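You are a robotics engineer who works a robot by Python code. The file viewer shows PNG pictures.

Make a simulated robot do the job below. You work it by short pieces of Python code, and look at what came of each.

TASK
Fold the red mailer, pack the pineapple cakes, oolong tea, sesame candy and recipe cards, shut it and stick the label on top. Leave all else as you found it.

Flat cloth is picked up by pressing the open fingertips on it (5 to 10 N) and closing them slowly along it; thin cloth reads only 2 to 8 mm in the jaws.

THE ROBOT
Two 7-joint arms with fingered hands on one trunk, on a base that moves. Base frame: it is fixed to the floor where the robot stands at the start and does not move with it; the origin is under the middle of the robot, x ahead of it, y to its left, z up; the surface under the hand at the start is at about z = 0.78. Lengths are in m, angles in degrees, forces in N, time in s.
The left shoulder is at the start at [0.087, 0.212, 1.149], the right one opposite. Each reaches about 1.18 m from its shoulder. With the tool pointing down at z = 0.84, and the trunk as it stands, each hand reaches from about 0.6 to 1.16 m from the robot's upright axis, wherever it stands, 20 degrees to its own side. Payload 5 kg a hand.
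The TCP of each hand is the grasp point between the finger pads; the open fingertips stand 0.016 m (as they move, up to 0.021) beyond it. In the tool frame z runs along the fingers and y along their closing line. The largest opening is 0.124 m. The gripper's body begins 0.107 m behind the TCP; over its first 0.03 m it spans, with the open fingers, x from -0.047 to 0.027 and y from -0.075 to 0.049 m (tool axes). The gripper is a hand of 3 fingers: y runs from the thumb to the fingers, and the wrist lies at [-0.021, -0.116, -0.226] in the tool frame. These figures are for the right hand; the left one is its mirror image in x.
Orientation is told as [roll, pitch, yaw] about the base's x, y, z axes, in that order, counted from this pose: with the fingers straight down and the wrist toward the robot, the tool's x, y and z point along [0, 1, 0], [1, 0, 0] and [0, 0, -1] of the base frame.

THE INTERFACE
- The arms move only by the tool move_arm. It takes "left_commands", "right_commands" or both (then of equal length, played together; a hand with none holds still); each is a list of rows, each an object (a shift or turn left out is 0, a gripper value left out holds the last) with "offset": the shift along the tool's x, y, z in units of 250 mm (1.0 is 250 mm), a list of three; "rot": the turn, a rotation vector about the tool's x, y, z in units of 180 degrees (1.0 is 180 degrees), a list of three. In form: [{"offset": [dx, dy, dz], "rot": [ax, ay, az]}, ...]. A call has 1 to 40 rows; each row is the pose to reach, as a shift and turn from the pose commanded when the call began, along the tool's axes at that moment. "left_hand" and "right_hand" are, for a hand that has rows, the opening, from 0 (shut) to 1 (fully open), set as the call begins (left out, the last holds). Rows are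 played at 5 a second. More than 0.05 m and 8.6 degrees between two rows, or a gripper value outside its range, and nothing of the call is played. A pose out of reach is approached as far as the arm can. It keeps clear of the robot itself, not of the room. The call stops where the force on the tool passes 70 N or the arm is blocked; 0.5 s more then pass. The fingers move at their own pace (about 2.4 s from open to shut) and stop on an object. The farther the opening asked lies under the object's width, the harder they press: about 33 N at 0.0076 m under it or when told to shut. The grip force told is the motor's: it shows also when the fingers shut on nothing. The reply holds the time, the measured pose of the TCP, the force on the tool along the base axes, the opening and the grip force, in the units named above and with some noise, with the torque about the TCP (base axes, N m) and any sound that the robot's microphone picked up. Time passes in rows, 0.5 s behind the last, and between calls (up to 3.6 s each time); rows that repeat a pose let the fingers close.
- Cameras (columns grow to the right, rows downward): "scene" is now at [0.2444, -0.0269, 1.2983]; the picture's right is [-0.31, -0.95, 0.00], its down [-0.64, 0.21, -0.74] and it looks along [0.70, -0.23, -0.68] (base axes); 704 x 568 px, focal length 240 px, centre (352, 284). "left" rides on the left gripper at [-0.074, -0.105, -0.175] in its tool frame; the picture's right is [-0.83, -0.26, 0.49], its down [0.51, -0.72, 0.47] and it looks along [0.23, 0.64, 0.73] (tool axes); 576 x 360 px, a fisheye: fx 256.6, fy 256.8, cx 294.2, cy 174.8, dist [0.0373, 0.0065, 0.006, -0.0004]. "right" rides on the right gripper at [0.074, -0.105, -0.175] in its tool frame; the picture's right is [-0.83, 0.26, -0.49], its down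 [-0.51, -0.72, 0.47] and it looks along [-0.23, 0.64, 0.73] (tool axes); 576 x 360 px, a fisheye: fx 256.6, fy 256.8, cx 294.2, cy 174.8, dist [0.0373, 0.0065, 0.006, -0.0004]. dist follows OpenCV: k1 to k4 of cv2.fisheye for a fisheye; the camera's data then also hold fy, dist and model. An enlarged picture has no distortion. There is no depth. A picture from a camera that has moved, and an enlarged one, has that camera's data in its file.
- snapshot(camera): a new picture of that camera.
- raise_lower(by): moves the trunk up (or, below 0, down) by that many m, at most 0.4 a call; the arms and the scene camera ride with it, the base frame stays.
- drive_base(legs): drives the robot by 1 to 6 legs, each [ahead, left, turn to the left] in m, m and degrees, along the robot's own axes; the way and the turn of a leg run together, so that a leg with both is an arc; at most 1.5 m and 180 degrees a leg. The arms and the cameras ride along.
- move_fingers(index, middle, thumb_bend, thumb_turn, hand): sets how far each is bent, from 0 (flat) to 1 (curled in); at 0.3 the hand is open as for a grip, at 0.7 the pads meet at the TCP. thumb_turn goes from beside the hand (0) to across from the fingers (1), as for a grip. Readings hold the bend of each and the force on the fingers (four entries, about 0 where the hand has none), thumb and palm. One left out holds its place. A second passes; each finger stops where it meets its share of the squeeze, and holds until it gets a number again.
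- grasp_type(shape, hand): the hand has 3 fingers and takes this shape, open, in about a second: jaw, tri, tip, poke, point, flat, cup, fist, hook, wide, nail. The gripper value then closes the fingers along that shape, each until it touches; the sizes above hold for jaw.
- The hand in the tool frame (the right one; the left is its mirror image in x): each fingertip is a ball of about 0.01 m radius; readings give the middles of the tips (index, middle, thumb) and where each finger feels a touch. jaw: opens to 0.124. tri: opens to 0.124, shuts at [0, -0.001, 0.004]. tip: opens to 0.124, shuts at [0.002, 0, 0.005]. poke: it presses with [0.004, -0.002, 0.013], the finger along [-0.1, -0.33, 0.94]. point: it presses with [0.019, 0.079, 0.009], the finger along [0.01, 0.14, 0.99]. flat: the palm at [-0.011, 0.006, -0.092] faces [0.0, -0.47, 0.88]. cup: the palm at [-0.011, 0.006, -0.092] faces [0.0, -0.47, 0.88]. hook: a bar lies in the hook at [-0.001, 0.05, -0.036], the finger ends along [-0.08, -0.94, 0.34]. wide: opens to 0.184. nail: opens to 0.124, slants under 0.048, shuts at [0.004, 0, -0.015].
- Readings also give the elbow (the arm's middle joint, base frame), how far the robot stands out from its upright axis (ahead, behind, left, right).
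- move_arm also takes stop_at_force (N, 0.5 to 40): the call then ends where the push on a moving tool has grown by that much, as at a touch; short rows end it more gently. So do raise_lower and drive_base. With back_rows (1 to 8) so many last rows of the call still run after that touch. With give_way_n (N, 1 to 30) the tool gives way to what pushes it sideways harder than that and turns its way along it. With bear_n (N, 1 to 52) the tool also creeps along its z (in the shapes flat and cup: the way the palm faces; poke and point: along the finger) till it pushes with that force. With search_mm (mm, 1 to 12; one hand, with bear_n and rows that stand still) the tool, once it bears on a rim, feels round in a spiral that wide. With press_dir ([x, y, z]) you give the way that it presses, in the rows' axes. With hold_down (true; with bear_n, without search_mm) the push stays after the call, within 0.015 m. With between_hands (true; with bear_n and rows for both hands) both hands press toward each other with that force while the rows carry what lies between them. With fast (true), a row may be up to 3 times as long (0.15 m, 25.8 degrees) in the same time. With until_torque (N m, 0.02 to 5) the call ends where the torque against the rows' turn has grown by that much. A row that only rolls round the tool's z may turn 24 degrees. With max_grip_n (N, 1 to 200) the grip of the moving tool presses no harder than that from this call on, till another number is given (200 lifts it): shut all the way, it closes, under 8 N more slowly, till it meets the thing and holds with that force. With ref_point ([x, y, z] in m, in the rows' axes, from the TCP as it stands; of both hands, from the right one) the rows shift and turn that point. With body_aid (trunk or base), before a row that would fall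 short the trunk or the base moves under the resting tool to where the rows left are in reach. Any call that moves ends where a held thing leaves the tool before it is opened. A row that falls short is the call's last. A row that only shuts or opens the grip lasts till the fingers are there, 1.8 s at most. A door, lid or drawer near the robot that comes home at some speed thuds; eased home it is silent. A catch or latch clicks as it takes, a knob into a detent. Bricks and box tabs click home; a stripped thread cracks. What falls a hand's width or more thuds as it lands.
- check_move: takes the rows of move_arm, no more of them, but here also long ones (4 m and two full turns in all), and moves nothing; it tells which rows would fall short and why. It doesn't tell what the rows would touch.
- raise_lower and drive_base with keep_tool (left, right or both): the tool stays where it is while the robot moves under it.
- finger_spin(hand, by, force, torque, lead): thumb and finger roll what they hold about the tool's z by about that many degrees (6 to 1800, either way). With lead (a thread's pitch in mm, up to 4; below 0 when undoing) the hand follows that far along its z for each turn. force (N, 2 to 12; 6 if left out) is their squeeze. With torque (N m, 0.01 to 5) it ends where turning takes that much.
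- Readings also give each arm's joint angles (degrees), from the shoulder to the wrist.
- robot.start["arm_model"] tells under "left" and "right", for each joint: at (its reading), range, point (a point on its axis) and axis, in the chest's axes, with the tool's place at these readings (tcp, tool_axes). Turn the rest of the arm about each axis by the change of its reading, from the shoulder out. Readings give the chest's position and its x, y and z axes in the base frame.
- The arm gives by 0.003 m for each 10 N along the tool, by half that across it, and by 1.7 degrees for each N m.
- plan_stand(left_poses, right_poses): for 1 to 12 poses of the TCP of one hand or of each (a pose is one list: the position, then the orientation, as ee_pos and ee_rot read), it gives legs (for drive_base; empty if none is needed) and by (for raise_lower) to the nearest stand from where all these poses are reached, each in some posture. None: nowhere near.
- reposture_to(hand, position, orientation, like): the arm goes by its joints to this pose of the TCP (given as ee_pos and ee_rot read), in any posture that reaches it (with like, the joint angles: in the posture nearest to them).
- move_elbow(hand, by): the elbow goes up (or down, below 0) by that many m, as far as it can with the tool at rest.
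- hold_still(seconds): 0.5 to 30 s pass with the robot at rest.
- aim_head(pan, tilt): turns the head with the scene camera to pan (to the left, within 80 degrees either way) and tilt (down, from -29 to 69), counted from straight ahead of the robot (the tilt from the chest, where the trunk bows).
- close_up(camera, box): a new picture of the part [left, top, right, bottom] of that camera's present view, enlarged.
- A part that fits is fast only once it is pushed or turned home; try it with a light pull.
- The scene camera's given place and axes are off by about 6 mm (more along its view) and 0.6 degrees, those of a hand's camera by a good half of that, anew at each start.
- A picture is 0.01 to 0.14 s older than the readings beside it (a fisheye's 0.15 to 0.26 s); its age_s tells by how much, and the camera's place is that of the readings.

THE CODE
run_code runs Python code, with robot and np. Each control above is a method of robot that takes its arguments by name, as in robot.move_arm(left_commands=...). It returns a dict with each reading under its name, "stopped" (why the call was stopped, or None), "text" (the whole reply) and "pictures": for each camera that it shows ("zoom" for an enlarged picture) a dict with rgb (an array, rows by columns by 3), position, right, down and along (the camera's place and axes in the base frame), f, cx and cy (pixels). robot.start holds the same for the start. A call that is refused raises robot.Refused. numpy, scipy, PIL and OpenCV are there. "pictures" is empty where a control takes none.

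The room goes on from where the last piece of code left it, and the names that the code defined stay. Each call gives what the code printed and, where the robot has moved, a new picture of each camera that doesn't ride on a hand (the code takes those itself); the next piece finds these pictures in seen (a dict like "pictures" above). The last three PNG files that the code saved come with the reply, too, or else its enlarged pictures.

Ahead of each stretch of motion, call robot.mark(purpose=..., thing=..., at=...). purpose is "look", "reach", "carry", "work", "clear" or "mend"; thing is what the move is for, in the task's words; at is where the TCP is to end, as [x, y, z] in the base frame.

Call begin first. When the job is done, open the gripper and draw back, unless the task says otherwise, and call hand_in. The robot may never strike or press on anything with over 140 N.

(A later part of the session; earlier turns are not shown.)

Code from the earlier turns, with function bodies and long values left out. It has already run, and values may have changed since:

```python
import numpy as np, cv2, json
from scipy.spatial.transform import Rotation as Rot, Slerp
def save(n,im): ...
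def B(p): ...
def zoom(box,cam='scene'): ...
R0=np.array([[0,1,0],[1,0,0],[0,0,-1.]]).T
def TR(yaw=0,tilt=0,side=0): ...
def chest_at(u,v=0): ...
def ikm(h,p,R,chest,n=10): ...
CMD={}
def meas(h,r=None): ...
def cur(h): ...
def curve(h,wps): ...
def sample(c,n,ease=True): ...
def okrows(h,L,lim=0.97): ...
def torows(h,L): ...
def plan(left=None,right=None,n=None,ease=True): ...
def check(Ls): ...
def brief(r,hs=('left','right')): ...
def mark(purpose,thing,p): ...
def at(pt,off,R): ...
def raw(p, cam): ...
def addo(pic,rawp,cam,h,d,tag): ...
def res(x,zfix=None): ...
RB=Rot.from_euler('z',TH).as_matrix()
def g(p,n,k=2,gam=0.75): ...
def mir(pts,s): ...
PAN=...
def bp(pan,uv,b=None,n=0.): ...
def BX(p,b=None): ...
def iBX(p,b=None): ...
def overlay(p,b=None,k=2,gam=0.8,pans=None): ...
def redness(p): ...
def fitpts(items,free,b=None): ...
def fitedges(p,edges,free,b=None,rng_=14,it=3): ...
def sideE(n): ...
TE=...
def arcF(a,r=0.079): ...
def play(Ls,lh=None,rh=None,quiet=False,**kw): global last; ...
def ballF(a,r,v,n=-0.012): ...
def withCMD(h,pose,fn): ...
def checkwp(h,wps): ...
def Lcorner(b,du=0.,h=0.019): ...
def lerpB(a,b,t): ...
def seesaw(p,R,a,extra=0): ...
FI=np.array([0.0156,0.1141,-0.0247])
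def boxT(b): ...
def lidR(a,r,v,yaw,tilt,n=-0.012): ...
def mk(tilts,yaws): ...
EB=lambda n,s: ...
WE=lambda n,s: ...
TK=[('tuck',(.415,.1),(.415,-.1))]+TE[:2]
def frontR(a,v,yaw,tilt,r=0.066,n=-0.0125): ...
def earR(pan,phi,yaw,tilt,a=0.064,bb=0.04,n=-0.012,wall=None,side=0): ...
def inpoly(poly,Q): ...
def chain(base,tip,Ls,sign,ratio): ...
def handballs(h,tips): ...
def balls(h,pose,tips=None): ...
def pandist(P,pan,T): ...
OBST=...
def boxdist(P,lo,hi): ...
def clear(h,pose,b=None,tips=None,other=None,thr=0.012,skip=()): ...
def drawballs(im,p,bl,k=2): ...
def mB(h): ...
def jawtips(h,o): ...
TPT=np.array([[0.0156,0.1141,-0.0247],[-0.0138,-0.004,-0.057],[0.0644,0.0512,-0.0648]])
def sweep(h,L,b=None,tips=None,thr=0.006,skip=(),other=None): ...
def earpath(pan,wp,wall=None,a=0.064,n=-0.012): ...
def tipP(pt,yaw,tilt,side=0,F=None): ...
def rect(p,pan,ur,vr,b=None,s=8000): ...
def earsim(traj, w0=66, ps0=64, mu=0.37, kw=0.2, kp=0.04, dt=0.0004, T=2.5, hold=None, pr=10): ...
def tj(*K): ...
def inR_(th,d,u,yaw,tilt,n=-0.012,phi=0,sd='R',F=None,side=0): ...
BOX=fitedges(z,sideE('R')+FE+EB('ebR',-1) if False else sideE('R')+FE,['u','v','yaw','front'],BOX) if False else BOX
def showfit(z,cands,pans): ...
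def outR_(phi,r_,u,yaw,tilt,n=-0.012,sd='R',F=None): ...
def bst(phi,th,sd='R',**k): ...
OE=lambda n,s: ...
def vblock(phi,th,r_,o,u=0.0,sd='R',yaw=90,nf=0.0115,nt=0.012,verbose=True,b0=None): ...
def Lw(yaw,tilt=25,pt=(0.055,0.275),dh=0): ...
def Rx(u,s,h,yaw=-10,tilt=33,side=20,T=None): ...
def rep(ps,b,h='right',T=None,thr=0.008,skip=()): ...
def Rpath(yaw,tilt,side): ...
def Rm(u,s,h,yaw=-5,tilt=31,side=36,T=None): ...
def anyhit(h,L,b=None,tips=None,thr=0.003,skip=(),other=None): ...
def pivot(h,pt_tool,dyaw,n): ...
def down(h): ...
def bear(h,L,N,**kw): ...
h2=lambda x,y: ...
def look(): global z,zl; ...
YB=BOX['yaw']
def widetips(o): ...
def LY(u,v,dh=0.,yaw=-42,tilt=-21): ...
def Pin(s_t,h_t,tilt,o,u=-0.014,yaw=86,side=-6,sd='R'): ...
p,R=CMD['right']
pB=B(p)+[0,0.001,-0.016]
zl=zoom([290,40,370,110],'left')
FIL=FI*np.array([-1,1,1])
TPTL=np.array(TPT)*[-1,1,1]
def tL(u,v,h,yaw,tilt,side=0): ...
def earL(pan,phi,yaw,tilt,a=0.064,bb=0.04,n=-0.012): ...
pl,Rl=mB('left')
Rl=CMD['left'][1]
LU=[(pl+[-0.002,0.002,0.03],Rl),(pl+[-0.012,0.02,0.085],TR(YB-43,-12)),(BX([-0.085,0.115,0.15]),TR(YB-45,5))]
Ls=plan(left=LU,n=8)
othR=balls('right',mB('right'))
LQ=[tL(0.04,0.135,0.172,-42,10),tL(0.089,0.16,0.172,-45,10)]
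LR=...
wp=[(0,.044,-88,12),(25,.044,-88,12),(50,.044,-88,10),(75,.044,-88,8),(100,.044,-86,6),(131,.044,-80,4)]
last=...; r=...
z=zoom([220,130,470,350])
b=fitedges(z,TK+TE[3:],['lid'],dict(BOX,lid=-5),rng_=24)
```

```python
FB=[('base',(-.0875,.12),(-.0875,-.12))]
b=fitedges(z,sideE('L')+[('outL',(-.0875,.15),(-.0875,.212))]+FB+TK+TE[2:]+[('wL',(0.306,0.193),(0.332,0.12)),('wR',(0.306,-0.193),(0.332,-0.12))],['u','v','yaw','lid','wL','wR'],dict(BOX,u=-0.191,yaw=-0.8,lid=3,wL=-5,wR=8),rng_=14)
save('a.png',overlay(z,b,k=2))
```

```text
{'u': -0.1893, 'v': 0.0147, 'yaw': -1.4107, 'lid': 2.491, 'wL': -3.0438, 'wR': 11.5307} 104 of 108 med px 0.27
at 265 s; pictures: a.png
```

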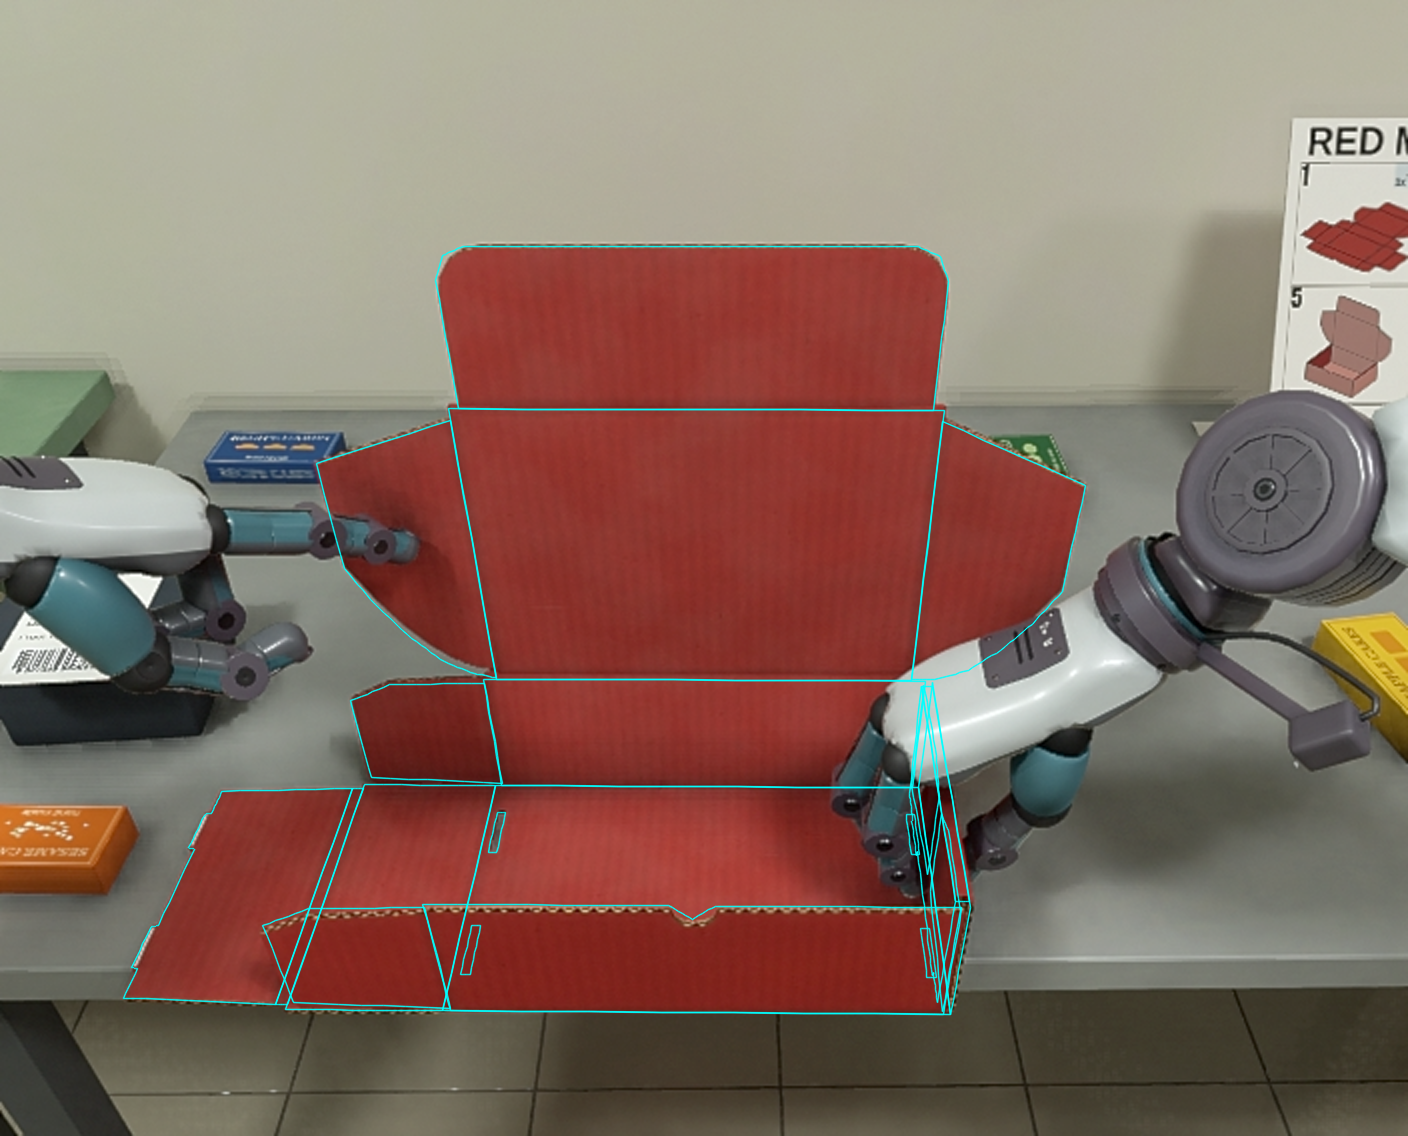

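```python
BOX.update({k:float(b[k]) for k in ('u','v','yaw','lid','wL','wR')})
FIL=np.array(last['left_fingertips'][0]); TPTL=np.array(last['left_fingertips'])
p,R=CMD['right']; pB=B(p); Q=Rot.from_euler('z',5,degrees=True).as_matrix(); Q2=Rot.from_euler('z',2,degrees=True).as_matrix()
wps=[(pB+[-0.002,0,0.008],Q2@R),(pB+[-0.010,-0.003,0.0085],Q@R)]
mark('carry','red mailer: square it at the table edge',wps[-1][0])
r=play(plan(right=wps,n=5),max_grip_n=40,rh=0.0); brief(r,['left'])
z=zoom([220,130,470,350])
def fitL(z,b0,free=['u','v','yaw','lid','wL','wR'],rng_=16): return fitedges(z,sideE('L')+[('outL',(-.0875,.15),(-.0875,.212))]+FB+TK+TE[2:]+[('wL',(0.306,0.193),(0.332,0.12)),('wR',(0.306,-0.193),(0.332,-0.12))],free,b0,rng_=rng_)
b=fitL(z,dict(BOX,u=-0.2,yaw=0,lid=-4),rng_=22); save('a.png',overlay(z,b,k=2))
```

```text
t 266.6 stopped: None
right tcp [-0.2168 -0.1222  0.0388] err [ 0.0006 -0.0011 -0.0016] F [ 1.2 -0.5  0. ] gap 0.0141 grip 33.2 ff [18.9, 5.9, 0.0, 0.1, 24.7, 0.0] q [-46, 133, 61, 101, 127, -39, -63]
    tips [[-0.2261, -0.1042, 0.0346], [-0.2009, -0.1056, 0.0387], [-0.2198, -0.1285, 0.0378]] elbow [-0.5  -0.54  0.42]
  > left_touch: [[-0.0105, 0.1312, -0.0305], -, -]
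  > right_touch: [[0.0104, 0.0111, 0.0042], [-0.0146, 0.0089, 0.0024], [0.0018, 0.0007, 0.0009]]
  > right joints allow a turn about the tool's z of: [30.0, -70.0]
t 266.6 stopped: None
left tcp [-0.179   0.2572  0.1278] err [-0.0008 -0.0022 -0.0001] F [-0.8 -1.2  0.4] gap 0.0693 grip 0.0 ff [0.7, 0.0, 0.0, 0.1, 0.0, 0.2] q [101, 67, -68, 109, 86, -47, -4]
    tips [[-0.1087, 0.169, 0.1798], [-0.1845, 0.2814, 0.1942], [-0.1793, 0.2132, 0.1685]] elbow [-0.64  0.64  0.3 ]
  > left_touch: [[-0.0105, 0.1312, -0.0305], -, -]
  > right_touch: [[0.0104, 0.0111, 0.0042], [-0.0146, 0.0089, 0.0024], [0.0018, 0.0007, 0.0009]]
  > right joints allow a turn about the tool's z of: [30.0, -70.0]
{'u': -0.1938, 'v': 0.0103, 'yaw': -4.7586, 'lid': 5.2142, 'wL': -2.7642, 'wR': 11.8472} 103 of 108 med px 0.39
at 267 s; pictures: scene, a.png
```

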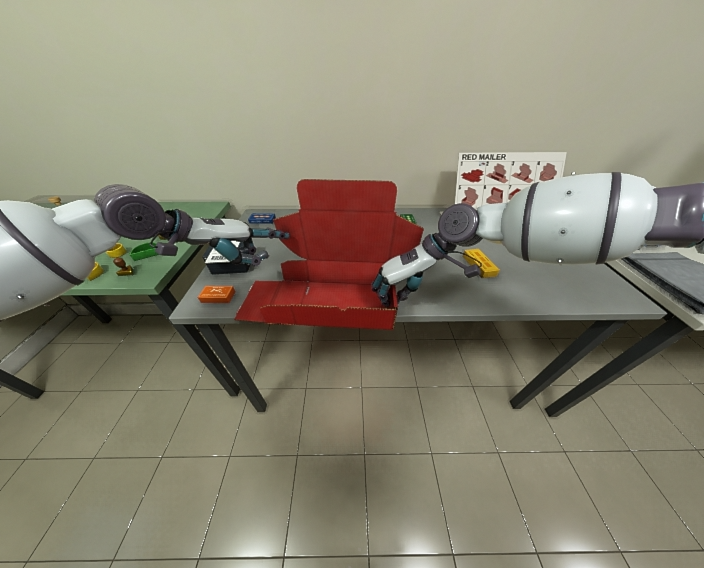

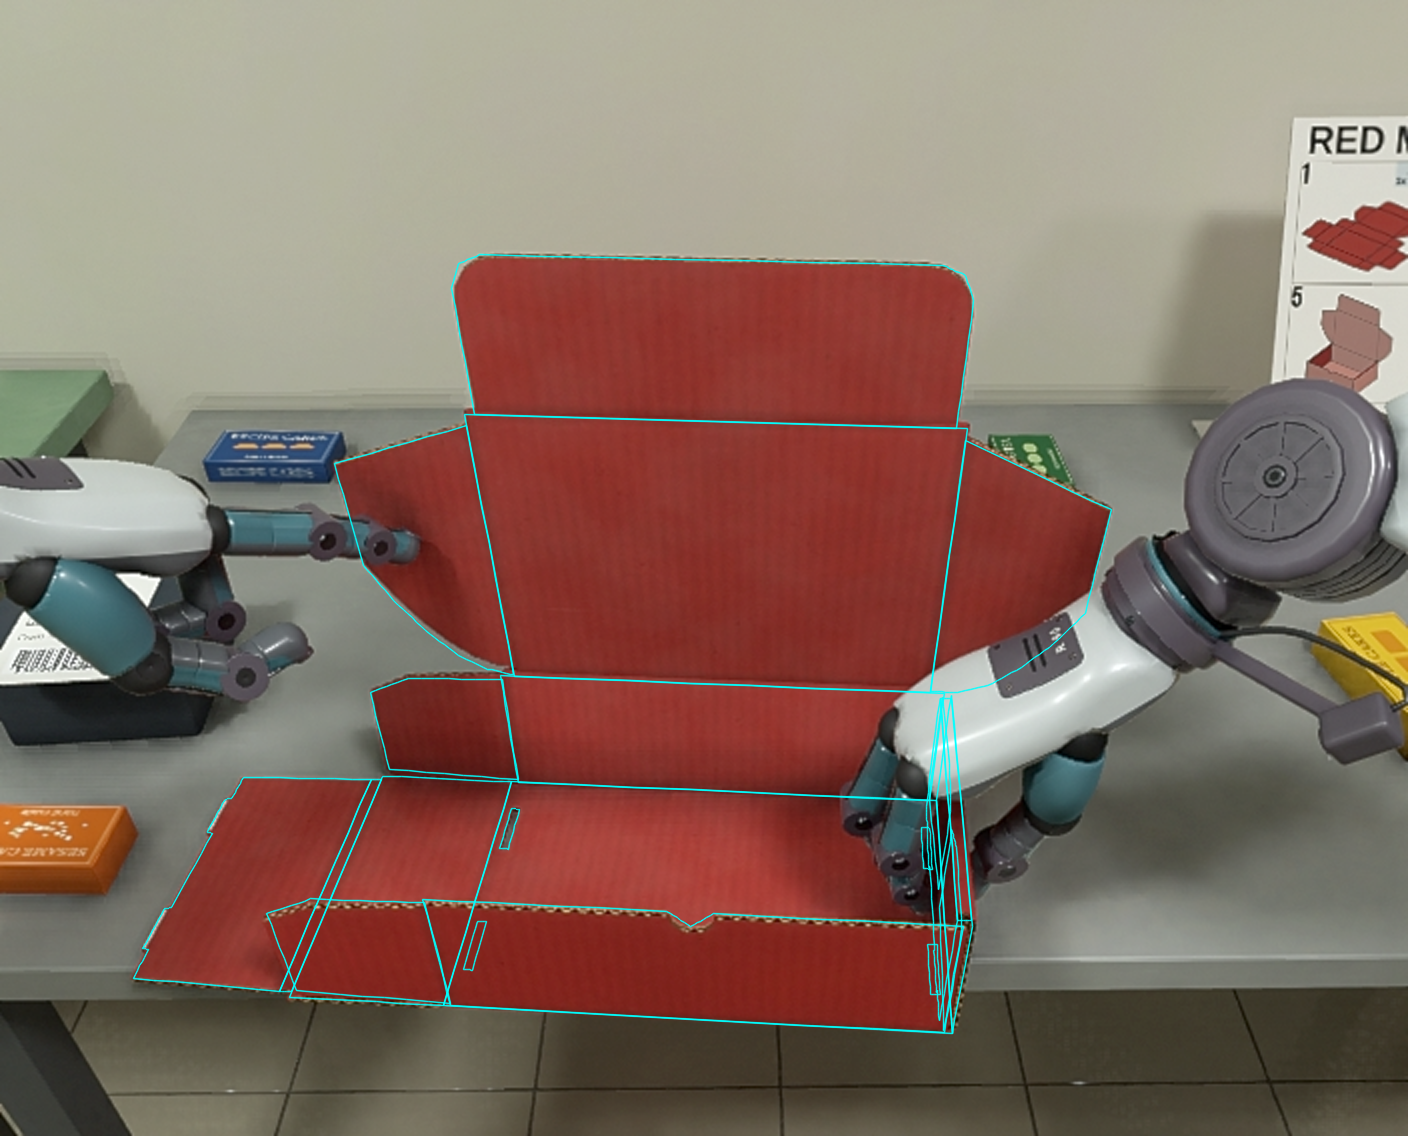

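```python
BOX.update({k:float(b[k]) for k in ('u','v','yaw','wR')}); BOX.update(lid=11.,wL=0.); YB=BOX['yaw']
LR=[tL(0.05,0.185,0.172,-46,10),tL(0.055,0.222,0.15,-56,10),tL(0.10,0.228,0.098,-72,11),tL(0.115,0.20,0.055,-78,12),tL(0.114,0.15,0.047,-82,12)]
Ls=plan(left=LR,n=12); c=check(Ls).split('\n')[0]; print(c,len(Ls['left']))
bad=anyhit('left',Ls['left'][2:],tips=TPTL,thr=0.007)
b2=dict(BOX,u=-0.2068,v=0.0108,yaw=1.0); pe=bp('back',(0.0875+0.045,0.142),b2,-0.0125); Re=TR(1-88,12); LP=[(at(pe,FIL,Re),Re)]
print(clear('left',LP[0],b2,TPTL,thr=0.012))
```

```text
every row is in reach 12
  HIT left 5 middle-disp 4, middletip-disp 7
  HIT left 6 middletip-disp -5, middle-disp -3
  HIT left 7 middletip-disp 5
  HIT left 9 index-ebL 6
indextip-back 7, index-ebL -4, indextip-ebL 0, thumbtip-ebL 4
at 267 s; pictures: scene
```

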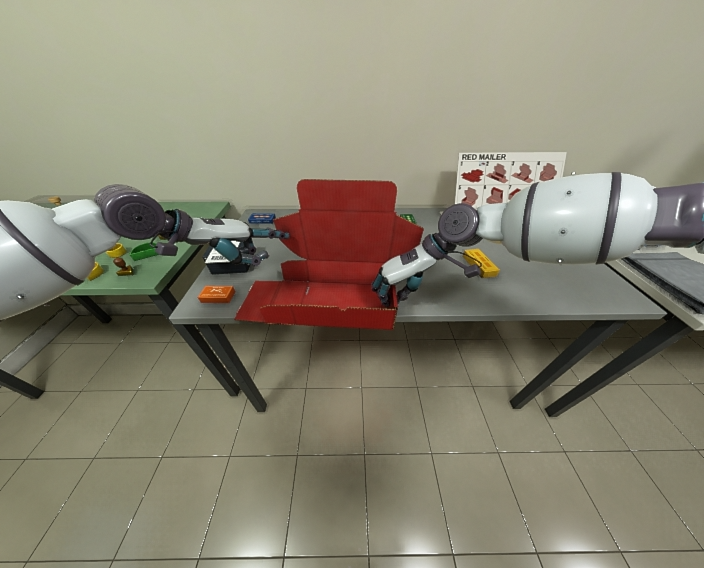

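```python
LR=[tL(0.048,0.175,0.16,-44,10),tL(0.055,0.196,0.12,-48,9),tL(0.10,0.197,0.098,-54,8),tL(0.116,0.193,0.072,-66,8),earL('ebL',0,-79,10,a=0.06,bb=.047,n=-0.024)]
Ls=plan(left=LR,n=11); c=check(Ls).split('\n')[0]; print(c,len(Ls['left']))
bad=anyhit('left',Ls['left'][2:],tips=TPTL,thr=0.010)
pe=bp('back',(0.0875+0.046,0.1275+0.062),b2,-0.0115); Re=TR(1-87,11); LP=[(at(pe,FIL,Re),Re)]
print(clear('left',LP[0],b2,TPTL,thr=0.012))
```

```text
every row is in reach 11
  HIT left 7 index-ebL 9
  HIT left 8 index-ebL 7, indextip-ebL 9
index-ebL -3, indextip-ebL -2, thumb-candy 7
at 267 s; pictures: scene
```

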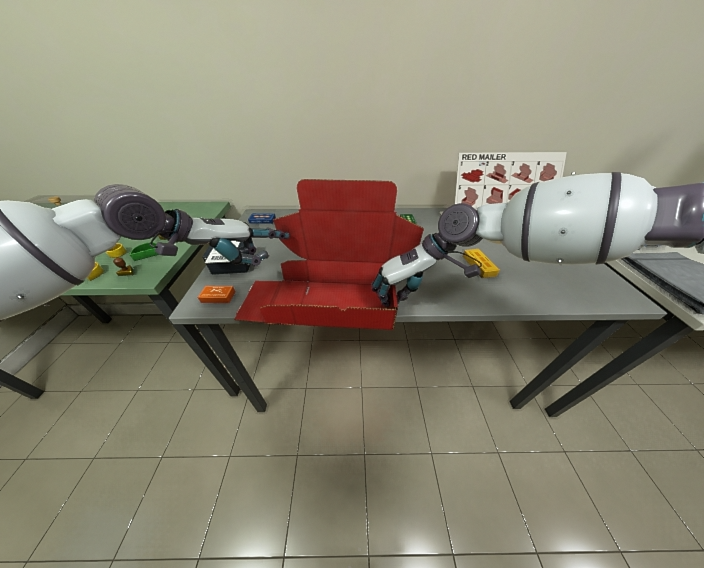

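```python
import inspect
z=zoom([200,110,490,370]); g(z,'a.png')
print(BOX)
```

```text
{'u': -0.19379698346338878, 'v': 0.01029372755497557, 'yaw': -4.758565169719141, 'front': 90.0, 'back': 89.5, 'lid': 11.0, 'tuck': 0.0, 'efL': 0.0, 'ebL': 0.0, 'outL': 0.0, 'spL': 0.0, 'inL': 0.0, 'wL': 0.0, 'efR': 89.0, 'ebR': 89.0, 'outR': 90.0, 'spR': 90.0, 'inR': 90.0, 'wR': 11.84724673682294, 'pitch': 0.0}
at 267 s; pictures: a.png
```

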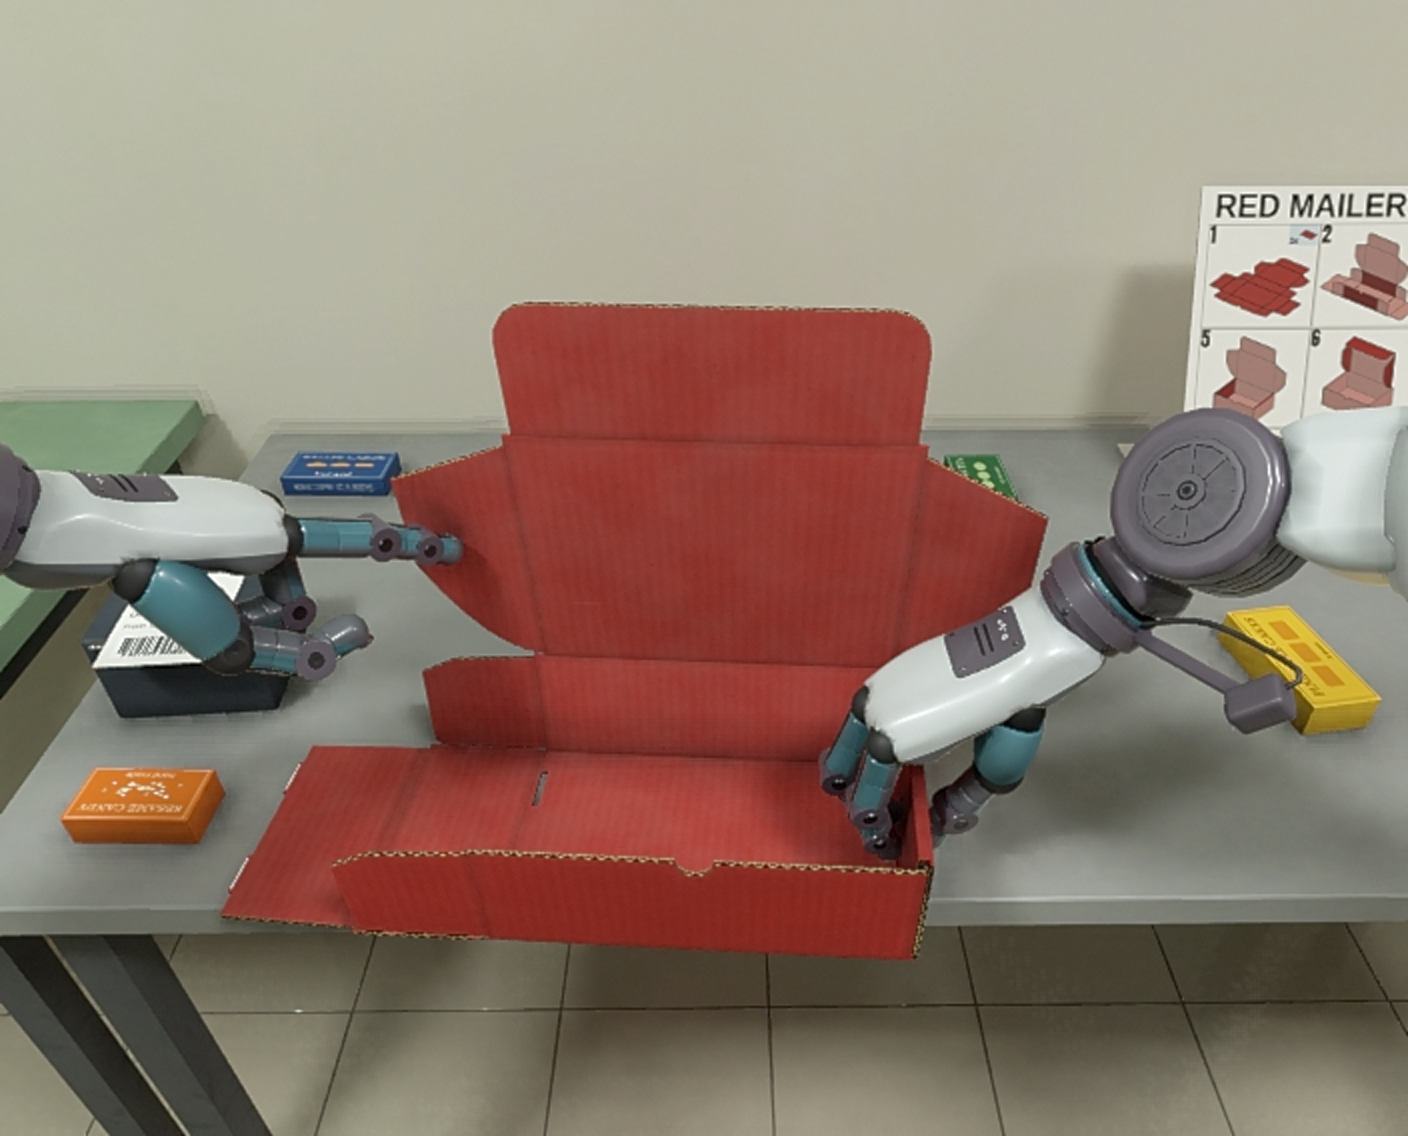

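```python
print('LR',[(np.round(p,3),np.round(Rot.from_matrix(RB.T@R@R0.T).as_euler('xyz',degrees=True),0)) for p,R in LR])
print('LP',[(np.round(p,3),np.round(Rot.from_matrix(RB.T@R@R0.T).as_euler('xyz',degrees=True),0)) for p,R in LP])
print(b2, OBST, YB, TPTL, FIL)
print(PAN)
```

```text
LR [(array([-0.194,  0.275,  0.109]), array([ -0., -10., -49.])), (array([-0.179,  0.3  ,  0.071]), array([ -0.,  -9., -53.])), (array([-0.124,  0.304,  0.051]), array([ -0.,  -8., -59.])), (array([-0.085,  0.306,  0.025]), array([  0.,  -8., -71.])), (array([-0.064,  0.301, -0.002]), array([  0., -10., -84.]))]
LP [(array([-0.103,  0.314, -0.005]), array([ -0., -11., -86.]))]
{'u': -0.2068, 'v': 0.0108, 'yaw': 1.0, 'front': 90.0, 'back': 89.5, 'lid': 11.0, 'tuck': 0.0, 'efL': 0.0, 'ebL': 0.0, 'outL': 0.0, 'spL': 0.0, 'inL': 0.0, 'wL': 0.0, 'efR': 89.0, 'ebR': 89.0, 'outR': 90.0, 'spR': 90.0, 'inR': 90.0, 'wR': 11.84724673682294, 'pitch': 0.0} {'cakes': ((-0.03, -0.448), (0.066, 0.036), 0.03), 'candy': ((-0.155, 0.4), (0.03, 0.048), 0.028), 'disp': ((0.02, 0.42), (0.07, 0.075), 0.085), 'tea': ((0.265, -0.25), (0.043, 0.027), 0.035)} -4.758565169719141 [[-0.0155  0.1194 -0.0307]
 [ 0.0138 -0.0088 -0.069 ]
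 [-0.0319  0.0369 -0.0348]] [-0.0155  0.1194 -0.0307]
{'base': (None, None, None, [(-0.0875, -0.132), (-0.0875, 0.132), (0.0875, 0.132), (0.0875, -0.132)]), 'front': ('base', (-0.0875, 0), (0, 1), [(-0.0875, -0.128), (-0.0875, 0.128), (-0.1693, 0.128), (-0.1693, 0.011), (-0.1595, 0), (-0.1693, -0.011), (-0.1693, -0.128)]), 'back': ('base', (0.0875, 0), (0, -1), [(0.0875, -0.128), (0.0875, 0.128), (0.17, 0.128), (0.17, -0.128)]), 'lid': ('back', (0.17, 0), (0, -1), [(0.17, -0.12), (0.17, 0.12), (0.338, 0.12), (0.338, -0.12)]), 'tuck': ('lid', (0.338, 0), (0, -1), [(0.338, -0.115), (0.338, 0.115), (0.4, 0.115), (0.411, 0.11), (0.415, 0.1), (0.415, -0.1), (0.411, -0.11), (0.4, -0.115)]), 'efL': ('front', (0, 0.1275), (1, 0), [[-0.0895, 0.1275], [-0.0935, 0.2085], [-0.1535, 0.2085], [-0.1655, 0.1835], [-0.167, 0.1275]]), 'ebL': ('back', (0, 0.1275), (1, 0), [[0.0895, 0.1275], [0.0935, 0.2085], [0.1535, 0.2085], [0.1655, 0.1835], [0.167, 0.1275]]), 'outL': ('base', (0, 0.132), (1, 0), [[-0.0875, 0.132], [-0.0875, 0.214], [0.0875, 0.214], [0.0875, 0.132]]), 'spL': ('outL', (0, 0.214), (1, 0), [[-0.084, 0.214], [-0.084, 0.2205], [0.084, 0.2205], [0.084, 0.214]]), 'inL': ('spL', (0, 0.2205), (1, 0), [[-0.084, 0.2205], [-0.0807, 0.3013], [-0.061, 0.3013], [-0.06, 0.305], [-0.031, 0.305], [-0.03, 0.3013], [0.03, 0.3013], [0.031, 0.305], [0.06, 0.305], [0.061, 0.3013], [0.0807, 0.3013], [0.084, 0.2205]]), 'wL': ('lid', (0, 0.12), (1, 0), [(0.171, 0.12), (0.174, 0.135), (0.183, 0.151), (0.2, 0.167), (0.22, 0.181), (0.243, 0.193), (0.306, 0.193), (0.332, 0.12)]), 'efR': ('front', (0, -0.1275), (-1, 0), [[-0.0895, -0.1275], [-0.0935, -0.2085], [-0.1535, -0.2085], [-0.1655, -0.1835], [-0.167, -0.1275]]), 'ebR': ('back', (0, -0.1275), (-1, 0), [[0.0895, -0.1275], [0.0935, -0.2085], [0.1535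, -0.2085], [0.1655, -0.1835], [0.167, -0.1275]]), 'outR': ('base', (0, -0.132), (-1, 0), [[-0.0875, -0.132], [-0.0875, -0.214], [0.0875, -0.214], [0.0875, -0.132]]), 'spR': ('outR', (0, -0.214), (-1, 0), [[-0.084, -0.214], [-0.084, -0.2205], [0.084, -0.2205], [0.084, -0.214]]), 'inR': ('spR', (0, -0.2205), (-1, 0), [[-0.084, -0.2205], [-0.0807, -0.3013], [-0.061, -0.3013], [-0.06, -0.305], [-0.031, -0.305], [-0.03, -0.3013], [0.03, -0.3013], [0.031, -0.305], [0.06, -0.305], [0.061, -0.3013], [0.0807, -0.3013], [0.084, -0.2205]]), 'wR': ('lid', (0, -0.12), (-1, 0), [(0.171, -0.12), (0.174, -0.135), (0.183, -0.151), (0.2, -0.167), (0.22, -0.181), (0.243, -0.193), (0.306, -0.193), (0.332, -0.12)])}
at 267 s; pictures: none, as the robot has not moved
```

```python
def desc(ps,F=FIL):
    p,R=ps; return np.round(iBX(p+RB.T@R@F),3)
print([desc(x) for x in LR],desc(LP[0]))
Ls=plan(left=LR,n=11); print(len(Ls['left'])); sweep('left',Ls['left'],BOX,TPTL,thr=0.012)
def earLb(b0,pan,phi,yaw,tilt,a=0.064,bb=0.04,n=-0.012,side=0):
    R=TR(b0['yaw']+yaw,tilt,side); s=1 if pan[1]=='b' else -1; b=dict(b0); b[pan]=phi
    return at(bp(pan,(s*(0.0875+bb),0.1275+a),b,n),FIL,R),R
for yaw,tilt,bb in [(-87,11,.044),(-87,6,.044),(-87,6,.05),(-84,6,.05),(-80,6,.05)]:
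    ps=earLb(b2,'ebL',4,yaw,tilt,0.06,bb); print(yaw,tilt,bb,np.round(ps[0],3),clear('left',ps,b2,TPTL,thr=0.025))
print(check(Ls))
```

```text
[array([0.048, 0.175, 0.16 ]), array([0.055, 0.196, 0.12 ]), array([0.1  , 0.197, 0.098]), array([0.116, 0.193, 0.072]), array([0.112, 0.188, 0.049])] [0.067 0.198 0.048]
11
   left 0 indextip-wL 4, index-wL 10
   left 9 index-ebL 9, indextip-ebL 11, middletip-disp 11
   left 10 index-ebL 7, indextip-ebL 9, middletip-disp 11
-87 11 0.044 [-0.107  0.313 -0.007] index-ebL -7, indextip-ebL -5, thumb-inL 15, thumbtip-inL 16, thumb-table 17, thumbtip-table 18, thumb-candy 6
-87 6 0.044 [-0.107  0.317  0.003] index-ebL -7, indextip-ebL -5, thumb-inL 24, thumbtip-inL 25, thumb-candy 16
-87 6 0.05 [-0.107  0.317  0.009] index-ebL -6, indextip-ebL -5, thumb-candy 22
-84 6 0.05 [-0.113  0.317  0.009] index-ebL -6, indextip-ebL -6, thumb-candy 22
-80 6 0.05 [-0.121  0.317  0.009] index-ebL -7, indextip-ebL -7, thumb-candy 23
every row is in reach
left fingertips at the last pose, as now bent (base frame): [[0.628, 0.064, 0.832], [0.608, 0.198, 0.847], [0.583, 0.134, 0.821]]
at 267 s; pictures: scene
```

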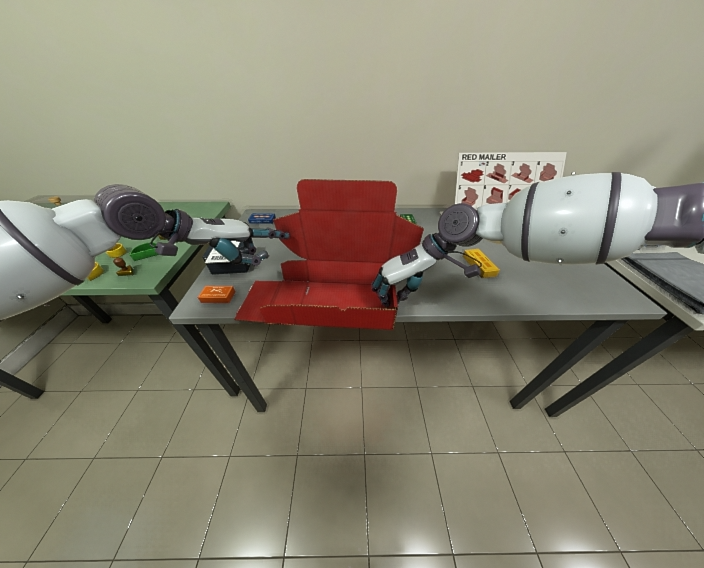

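```python
LR2=LR[:-1]+[earLb(BOX,'ebL',0,-80,7,0.06,0.05,n=-0.022)]
Ls=plan(left=LR2,n=11); print(len(Ls['left'])); sweep('left',Ls['left'],BOX,TPTL,thr=0.008)
if not anyhit('left',Ls['left'][1:],BOX,TPTL,thr=0.003):
    mark('reach','back-left ear of the red mailer',LR2[-1][0])
    r=play(Ls)
    robot.mark(purpose='work',thing='red mailer',at=[float(x) for x in CMD['right'][0]])
z=zoom([220,130,470,350]); b=fitL(z,BOX); print(b); g(z,'a.png')
```

```text
11
   left 0 indextip-wL 5
   left 10 index-ebL 6, indextip-ebL 8
t 269.9 stopped: None
left tcp [-0.065   0.3042  0.0097] err [-0.0013  0.0005  0.0029] F [-0.   0.6  0. ] gap 0.0682 grip 0.0 ff [0.1, 0.1, 0.1, 0.0, 0.0, 0.0] q [101, 44, -67, 61, 116, -75, -77]
    tips [[-0.0702, 0.1897, 0.0537], [-0.0533, 0.3227, 0.0772], [-0.0939, 0.269, 0.0486]] elbow [-0.5   0.52  0.24]
  > right_touch: [[0.0094, 0.0116, 0.0035], [-0.0139, 0.0089, 0.0021], [0.0018, 0.0004, 0.0012]]
  > left joints allow a turn about the tool's z of: [100.0, -240.0]
{'u': -0.1964, 'v': 0.0109, 'yaw': -3.5595, 'lid': 8.165, 'wL': -2.6445, 'wR': 10.7821} 107 of 108 med px 0.26
{'u': np.float64(-0.19644386869430147), 'v': np.float64(0.01089121117154614), 'yaw': np.float64(-3.559479899332368), 'front': 90.0, 'back': 89.5, 'lid': np.float64(8.165049694407369), 'tuck': 0.0, 'efL': 0.0, 'ebL': 0.0, 'outL': 0.0, 'spL': 0.0, 'inL': 0.0, 'wL': np.float64(-2.6444610003145232), 'efR': 89.0, 'ebR': 89.0, 'outR': 90.0, 'spR': 90.0, 'inR': 90.0, 'wR': np.float64(10.782101728290373), 'pitch': 0.0}
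at 270 s; pictures: scene, a.png
```

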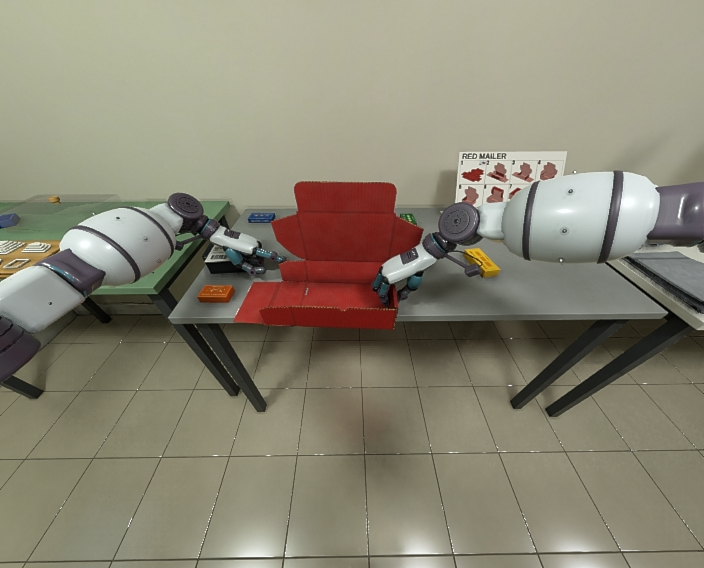

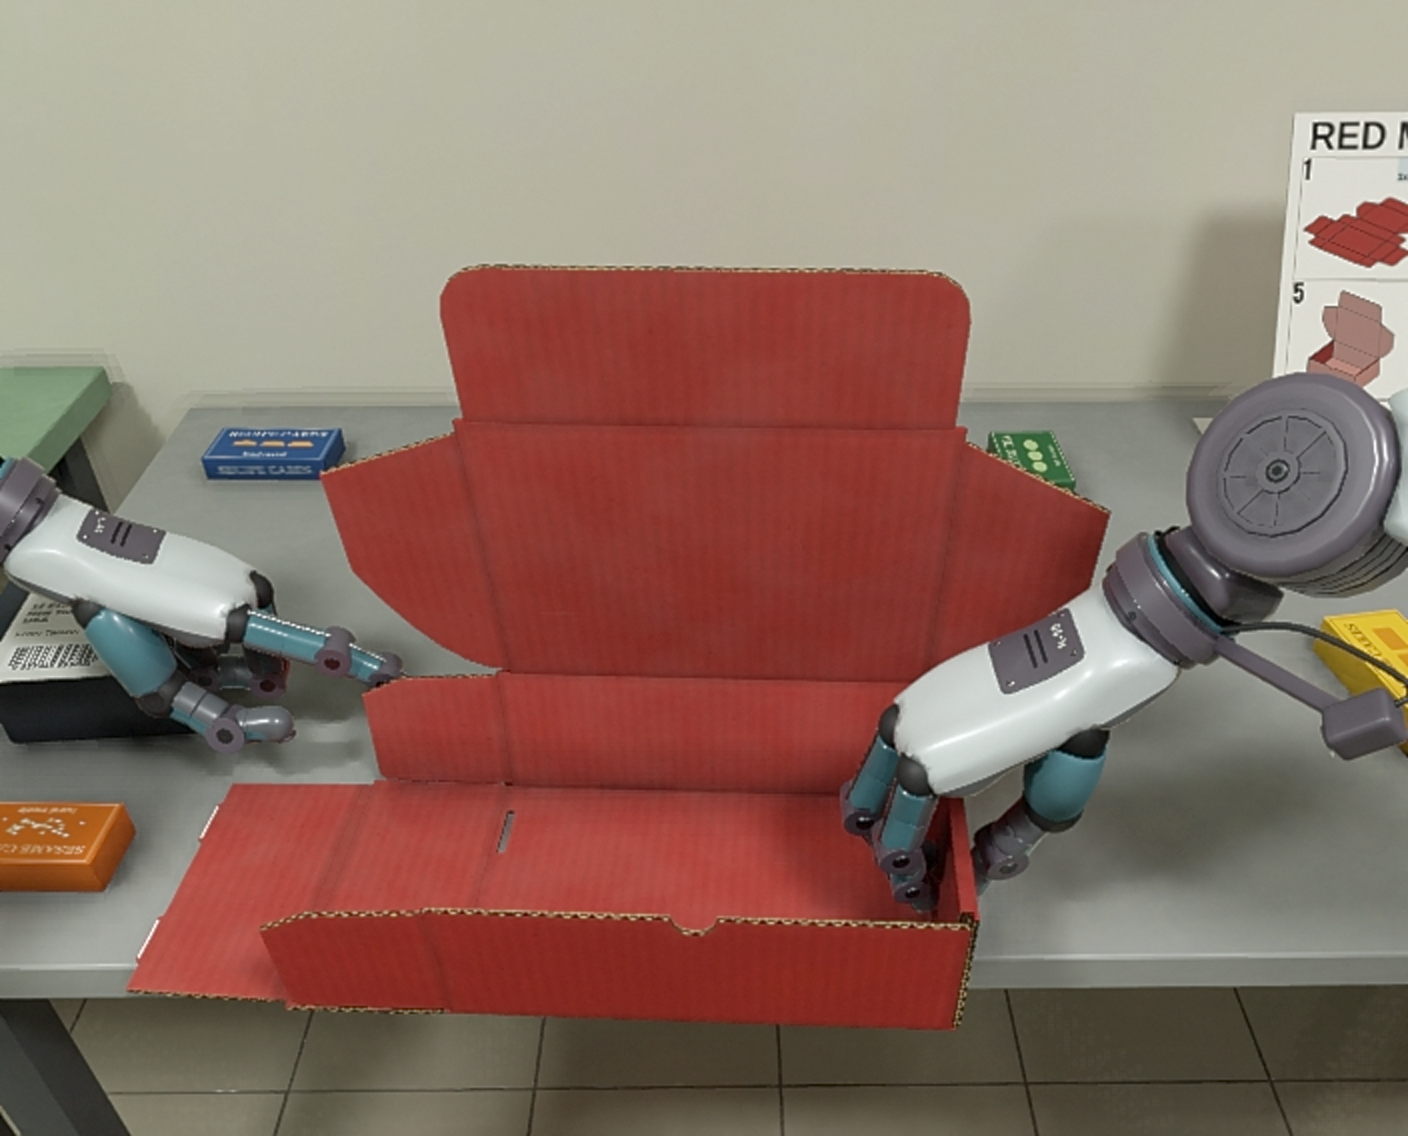

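```python
BOX.update({k:float(b[k]) for k in ['u','v','yaw','lid','wL','wR']}); YB=BOX['yaw']
b2=dict(BOX,u=-0.2068,v=0.0108,yaw=1.0)
tgt=earLb(b2,'ebL',2,-83,6,0.058,0.05,n=-0.013)
Ls=plan(left=[tgt],n=6); Ls['right']=pivot('right',[0,0,0],4.0,len(Ls['left']))
print(check(Ls).split('\n')[0]); sweep('left',Ls['left'],BOX,TPTL,thr=0.008,skip=('ebL',))
mark('work','red mailer',tgt[0])
r=play(Ls,max_grip_n=10)
z=zoom([220,130,470,350]); b=fitL(z,b2); g(z,'a.png')
```

```text
every row is in reach
t 271.6 stopped: None
left tcp [-0.1136  0.3131  0.0094] err [-0.0018 -0.0019  0.0005] F [-0.1 -0.5 -0.4] gap 0.0683 grip 0.0 ff [0.0, 0.1, 0.0, 0.1, 0.0, 0.0] q [98, 52, -66, 74, 114, -71, -70]
    tips [[-0.1137, 0.1978, 0.0516], [-0.1026, 0.331, 0.0771], [-0.1376, 0.2775, 0.049]] elbow [-0.54  0.57  0.24]
right tcp [-0.2157 -0.1215  0.0384] err [ 0.0017 -0.0005 -0.002 ] F [ 0.4  0.5 -0.2] gap 0.0141 grip 10.0 ff [3.5, 2.0, 0.1, 0.0, 5.6, 0.0] q [-47, 133, 63, 100, 129, -43, -68]
    tips [[-0.225, -0.1039, 0.0333], [-0.2029, -0.103, 0.0365], [-0.2154, -0.1291, 0.0362]] elbow [-0.5  -0.54  0.41]
  > right_touch: [[0.0089, 0.0097, 0.0036], [-0.0147, 0.0095, 0.0027], [0.0, 0.0001, 0.0026]]
  > left joints allow a turn about the tool's z of: [110.0, -220.0]
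  > right joints allow a turn about the tool's z of: [30.0, -70.0]
{'u': -0.2097, 'v': 0.0124, 'yaw': 3.212, 'lid': 8.5425, 'wL': -3.1488, 'wR': 11.1382} 108 of 108 med px 0.27
at 272 s; pictures: scene, a.png
```

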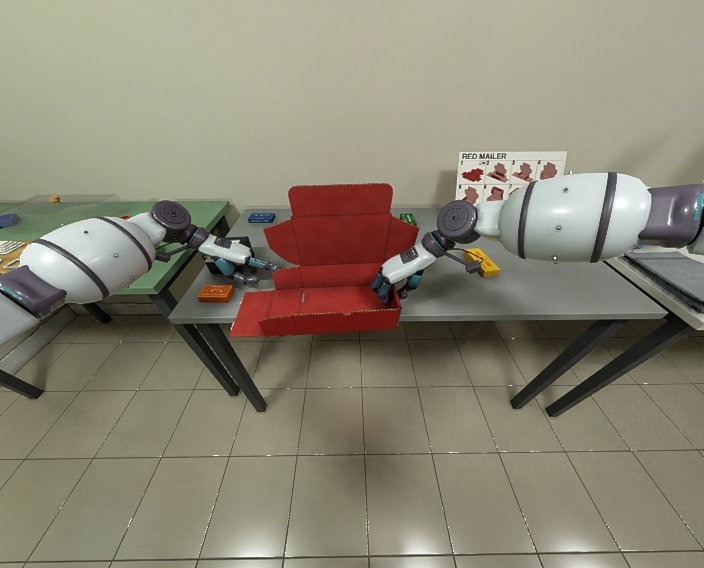

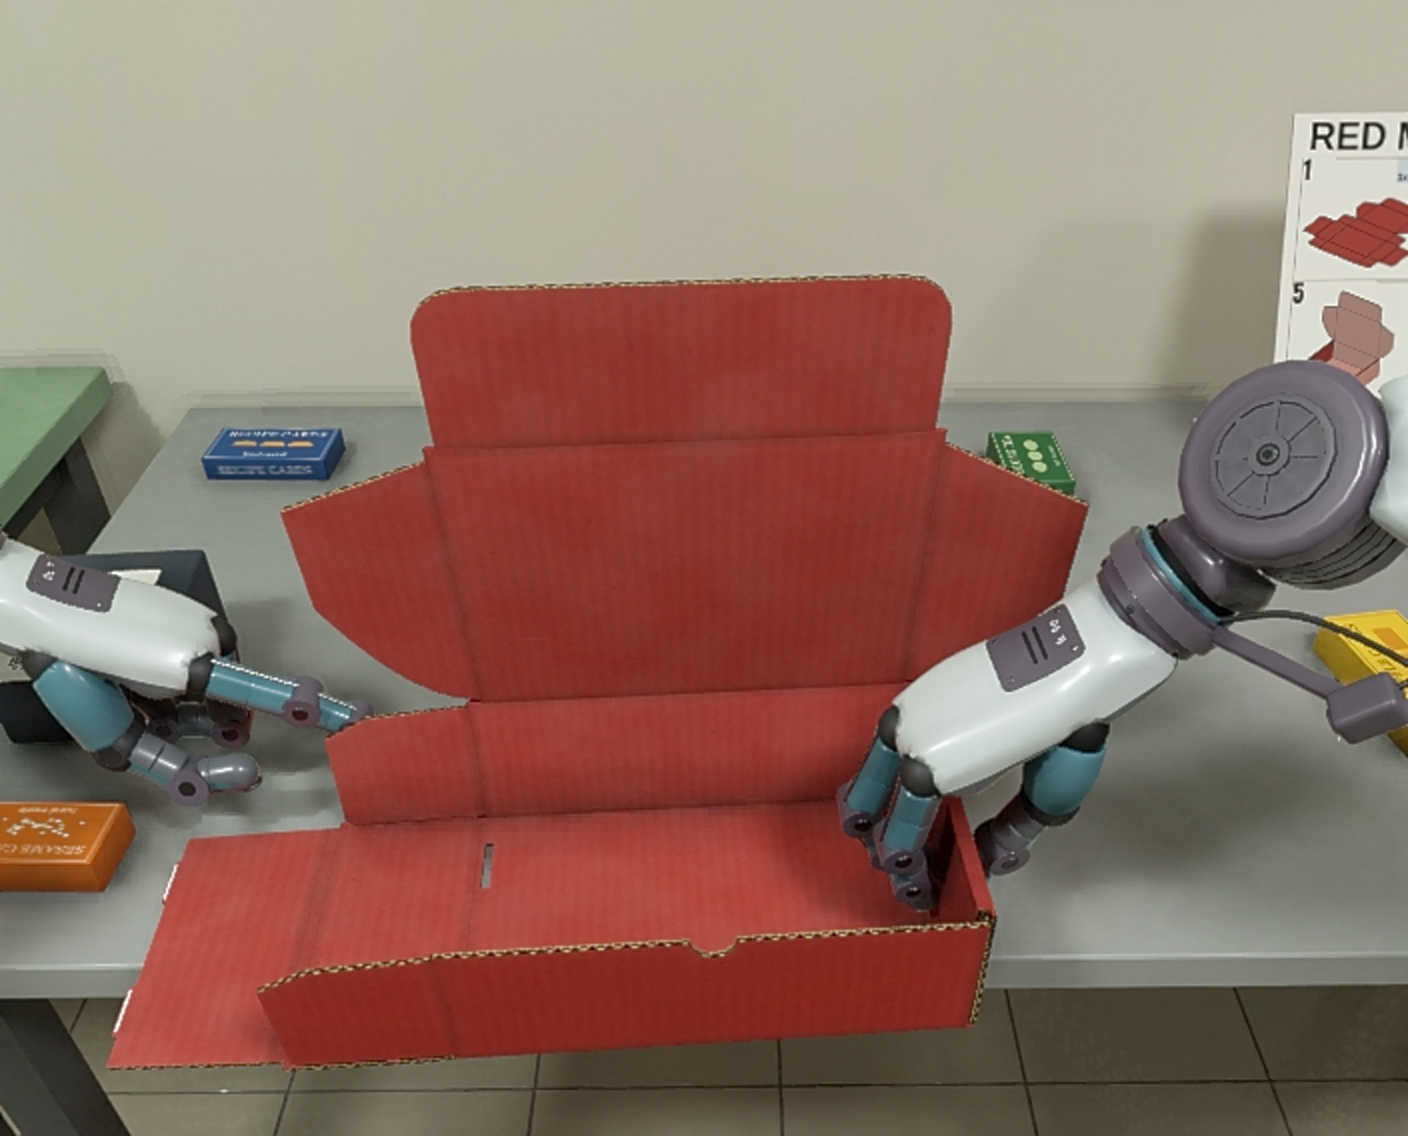

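```python
BOX.update({k:float(b[k]) for k in ['u','v','yaw','lid','wL','wR']}); YB=BOX['yaw']
def eul(R):
    M=R0.T@Rot.from_euler('z',0).as_matrix()
    y=(RB.T@R)[:,1]; x=(RB.T@R)[:,0]; z_=(RB.T@R)[:,2]
    return np.round([np.degrees(np.arctan2(y[1],y[0])),np.degrees(np.arcsin(y[2])),np.degrees(np.arcsin(x[2]))],1)
print('R now',iBX(mB('right')[0]),eul(CMD['right'][1]))
def tR(u,v,h,yaw,tilt,side=0,F=(0,0,0)): R=TR(YB+yaw,tilt,side); return at(BX([u,v,h]),F,R),R
TA=jawtips('right',0.55)
for yaw in (86,75):
  for v in (-0.03,-0.04):
    A=tR(0.015,v,0.022,yaw,1); print(yaw,v); rep(A,BOX,'right',TA,thr=0.02)
p0=iBX(mB('right')[0])
RA=[tR(p0[0],p0[1]-0.002,0.075,84,3),tR(0.0,-0.115,0.112,84,3),tR(0.01,-0.05,0.105,84,2),tR(0.015,-0.035,0.06,84,1),tR(0.015,-0.035,0.024,84,1)]
Ls=plan(right=RA,n=9); print(len(Ls['right']),check(Ls).split('\n')[0]); sweep('right',Ls['right'],BOX,jawtips('right',0.4),thr=0.008)
```

```text
R now [-0.01344199 -0.13335842  0.0384    ] [96.2  2.  -6. ]
86 -0.03
[[0.01, 0.014, 0.015], [0.034, 0.013, 0.014], [0.012, -0.074, 0.015]] middletip-base 1, thumbtip-base 2, indextip-base 2, middle-base 19, wrist-lid -19, flange-lid 1, wrist-tuck -16, flange-tuck 14, wrist-wR -32, flange-wR -1, middletip-table 3, thumbtip-table 4, indextip-table 4
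86 -0.04
[[0.01, 0.004, 0.015], [0.034, 0.003, 0.014], [0.012, -0.084, 0.015]] middletip-base 1, thumbtip-base 2, indextip-base 2, middle-base 19, wrist-lid -13, flange-lid 2, wrist-tuck -9, flange-tuck 17, wrist-wR -32, flange-wR -3, middletip-table 3, thumbtip-table 4, indextip-table 4
75 -0.03
[[0.018, 0.014, 0.015], [0.042, 0.009, 0.014], [0.004, -0.073, 0.015]] middletip-base 1, thumbtip-base 2, indextip-base 2, middle-base 19, wrist-lid 0, flange-lid 17, wrist-tuck 2, wrist-wR -10, flange-wR 17, middletip-table 3, thumbtip-table 4, indextip-table 4
75 -0.04
[[0.018, 0.004, 0.015], [0.042, -0.001, 0.014], [0.004, -0.083, 0.015]] middletip-base 1, thumbtip-base 2, indextip-base 2, middle-base 19, wrist-lid 5, flange-lid 17, wrist-tuck 8, wrist-wR -10, flange-wR 15, middletip-table 3, thumbtip-table 4, indextip-table 4
9 every row is in reach
   right 5 flange-lid 6, flange-tuck 0, wrist-tuck 2
   right 6 flange-lid -2, wrist-lid 5, wrist-tuck -12, flange-tuck -1, flange-wR -1, wrist-wR 5
   right 7 wrist-lid -12, flange-lid 2, wrist-tuck -11, flange-tuck 7, wrist-wR -19, flange-wR -1
   right 8 middletip-base 3, thumbtip-base 4, indextip-base 4, wrist-lid -13, flange-lid 5, wrist-tuck -10, wrist-wR -27, flange-wR 1, middletip-table 5, thumbtip-table 6, indextip-table 6
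at 272 s; pictures: scene
```

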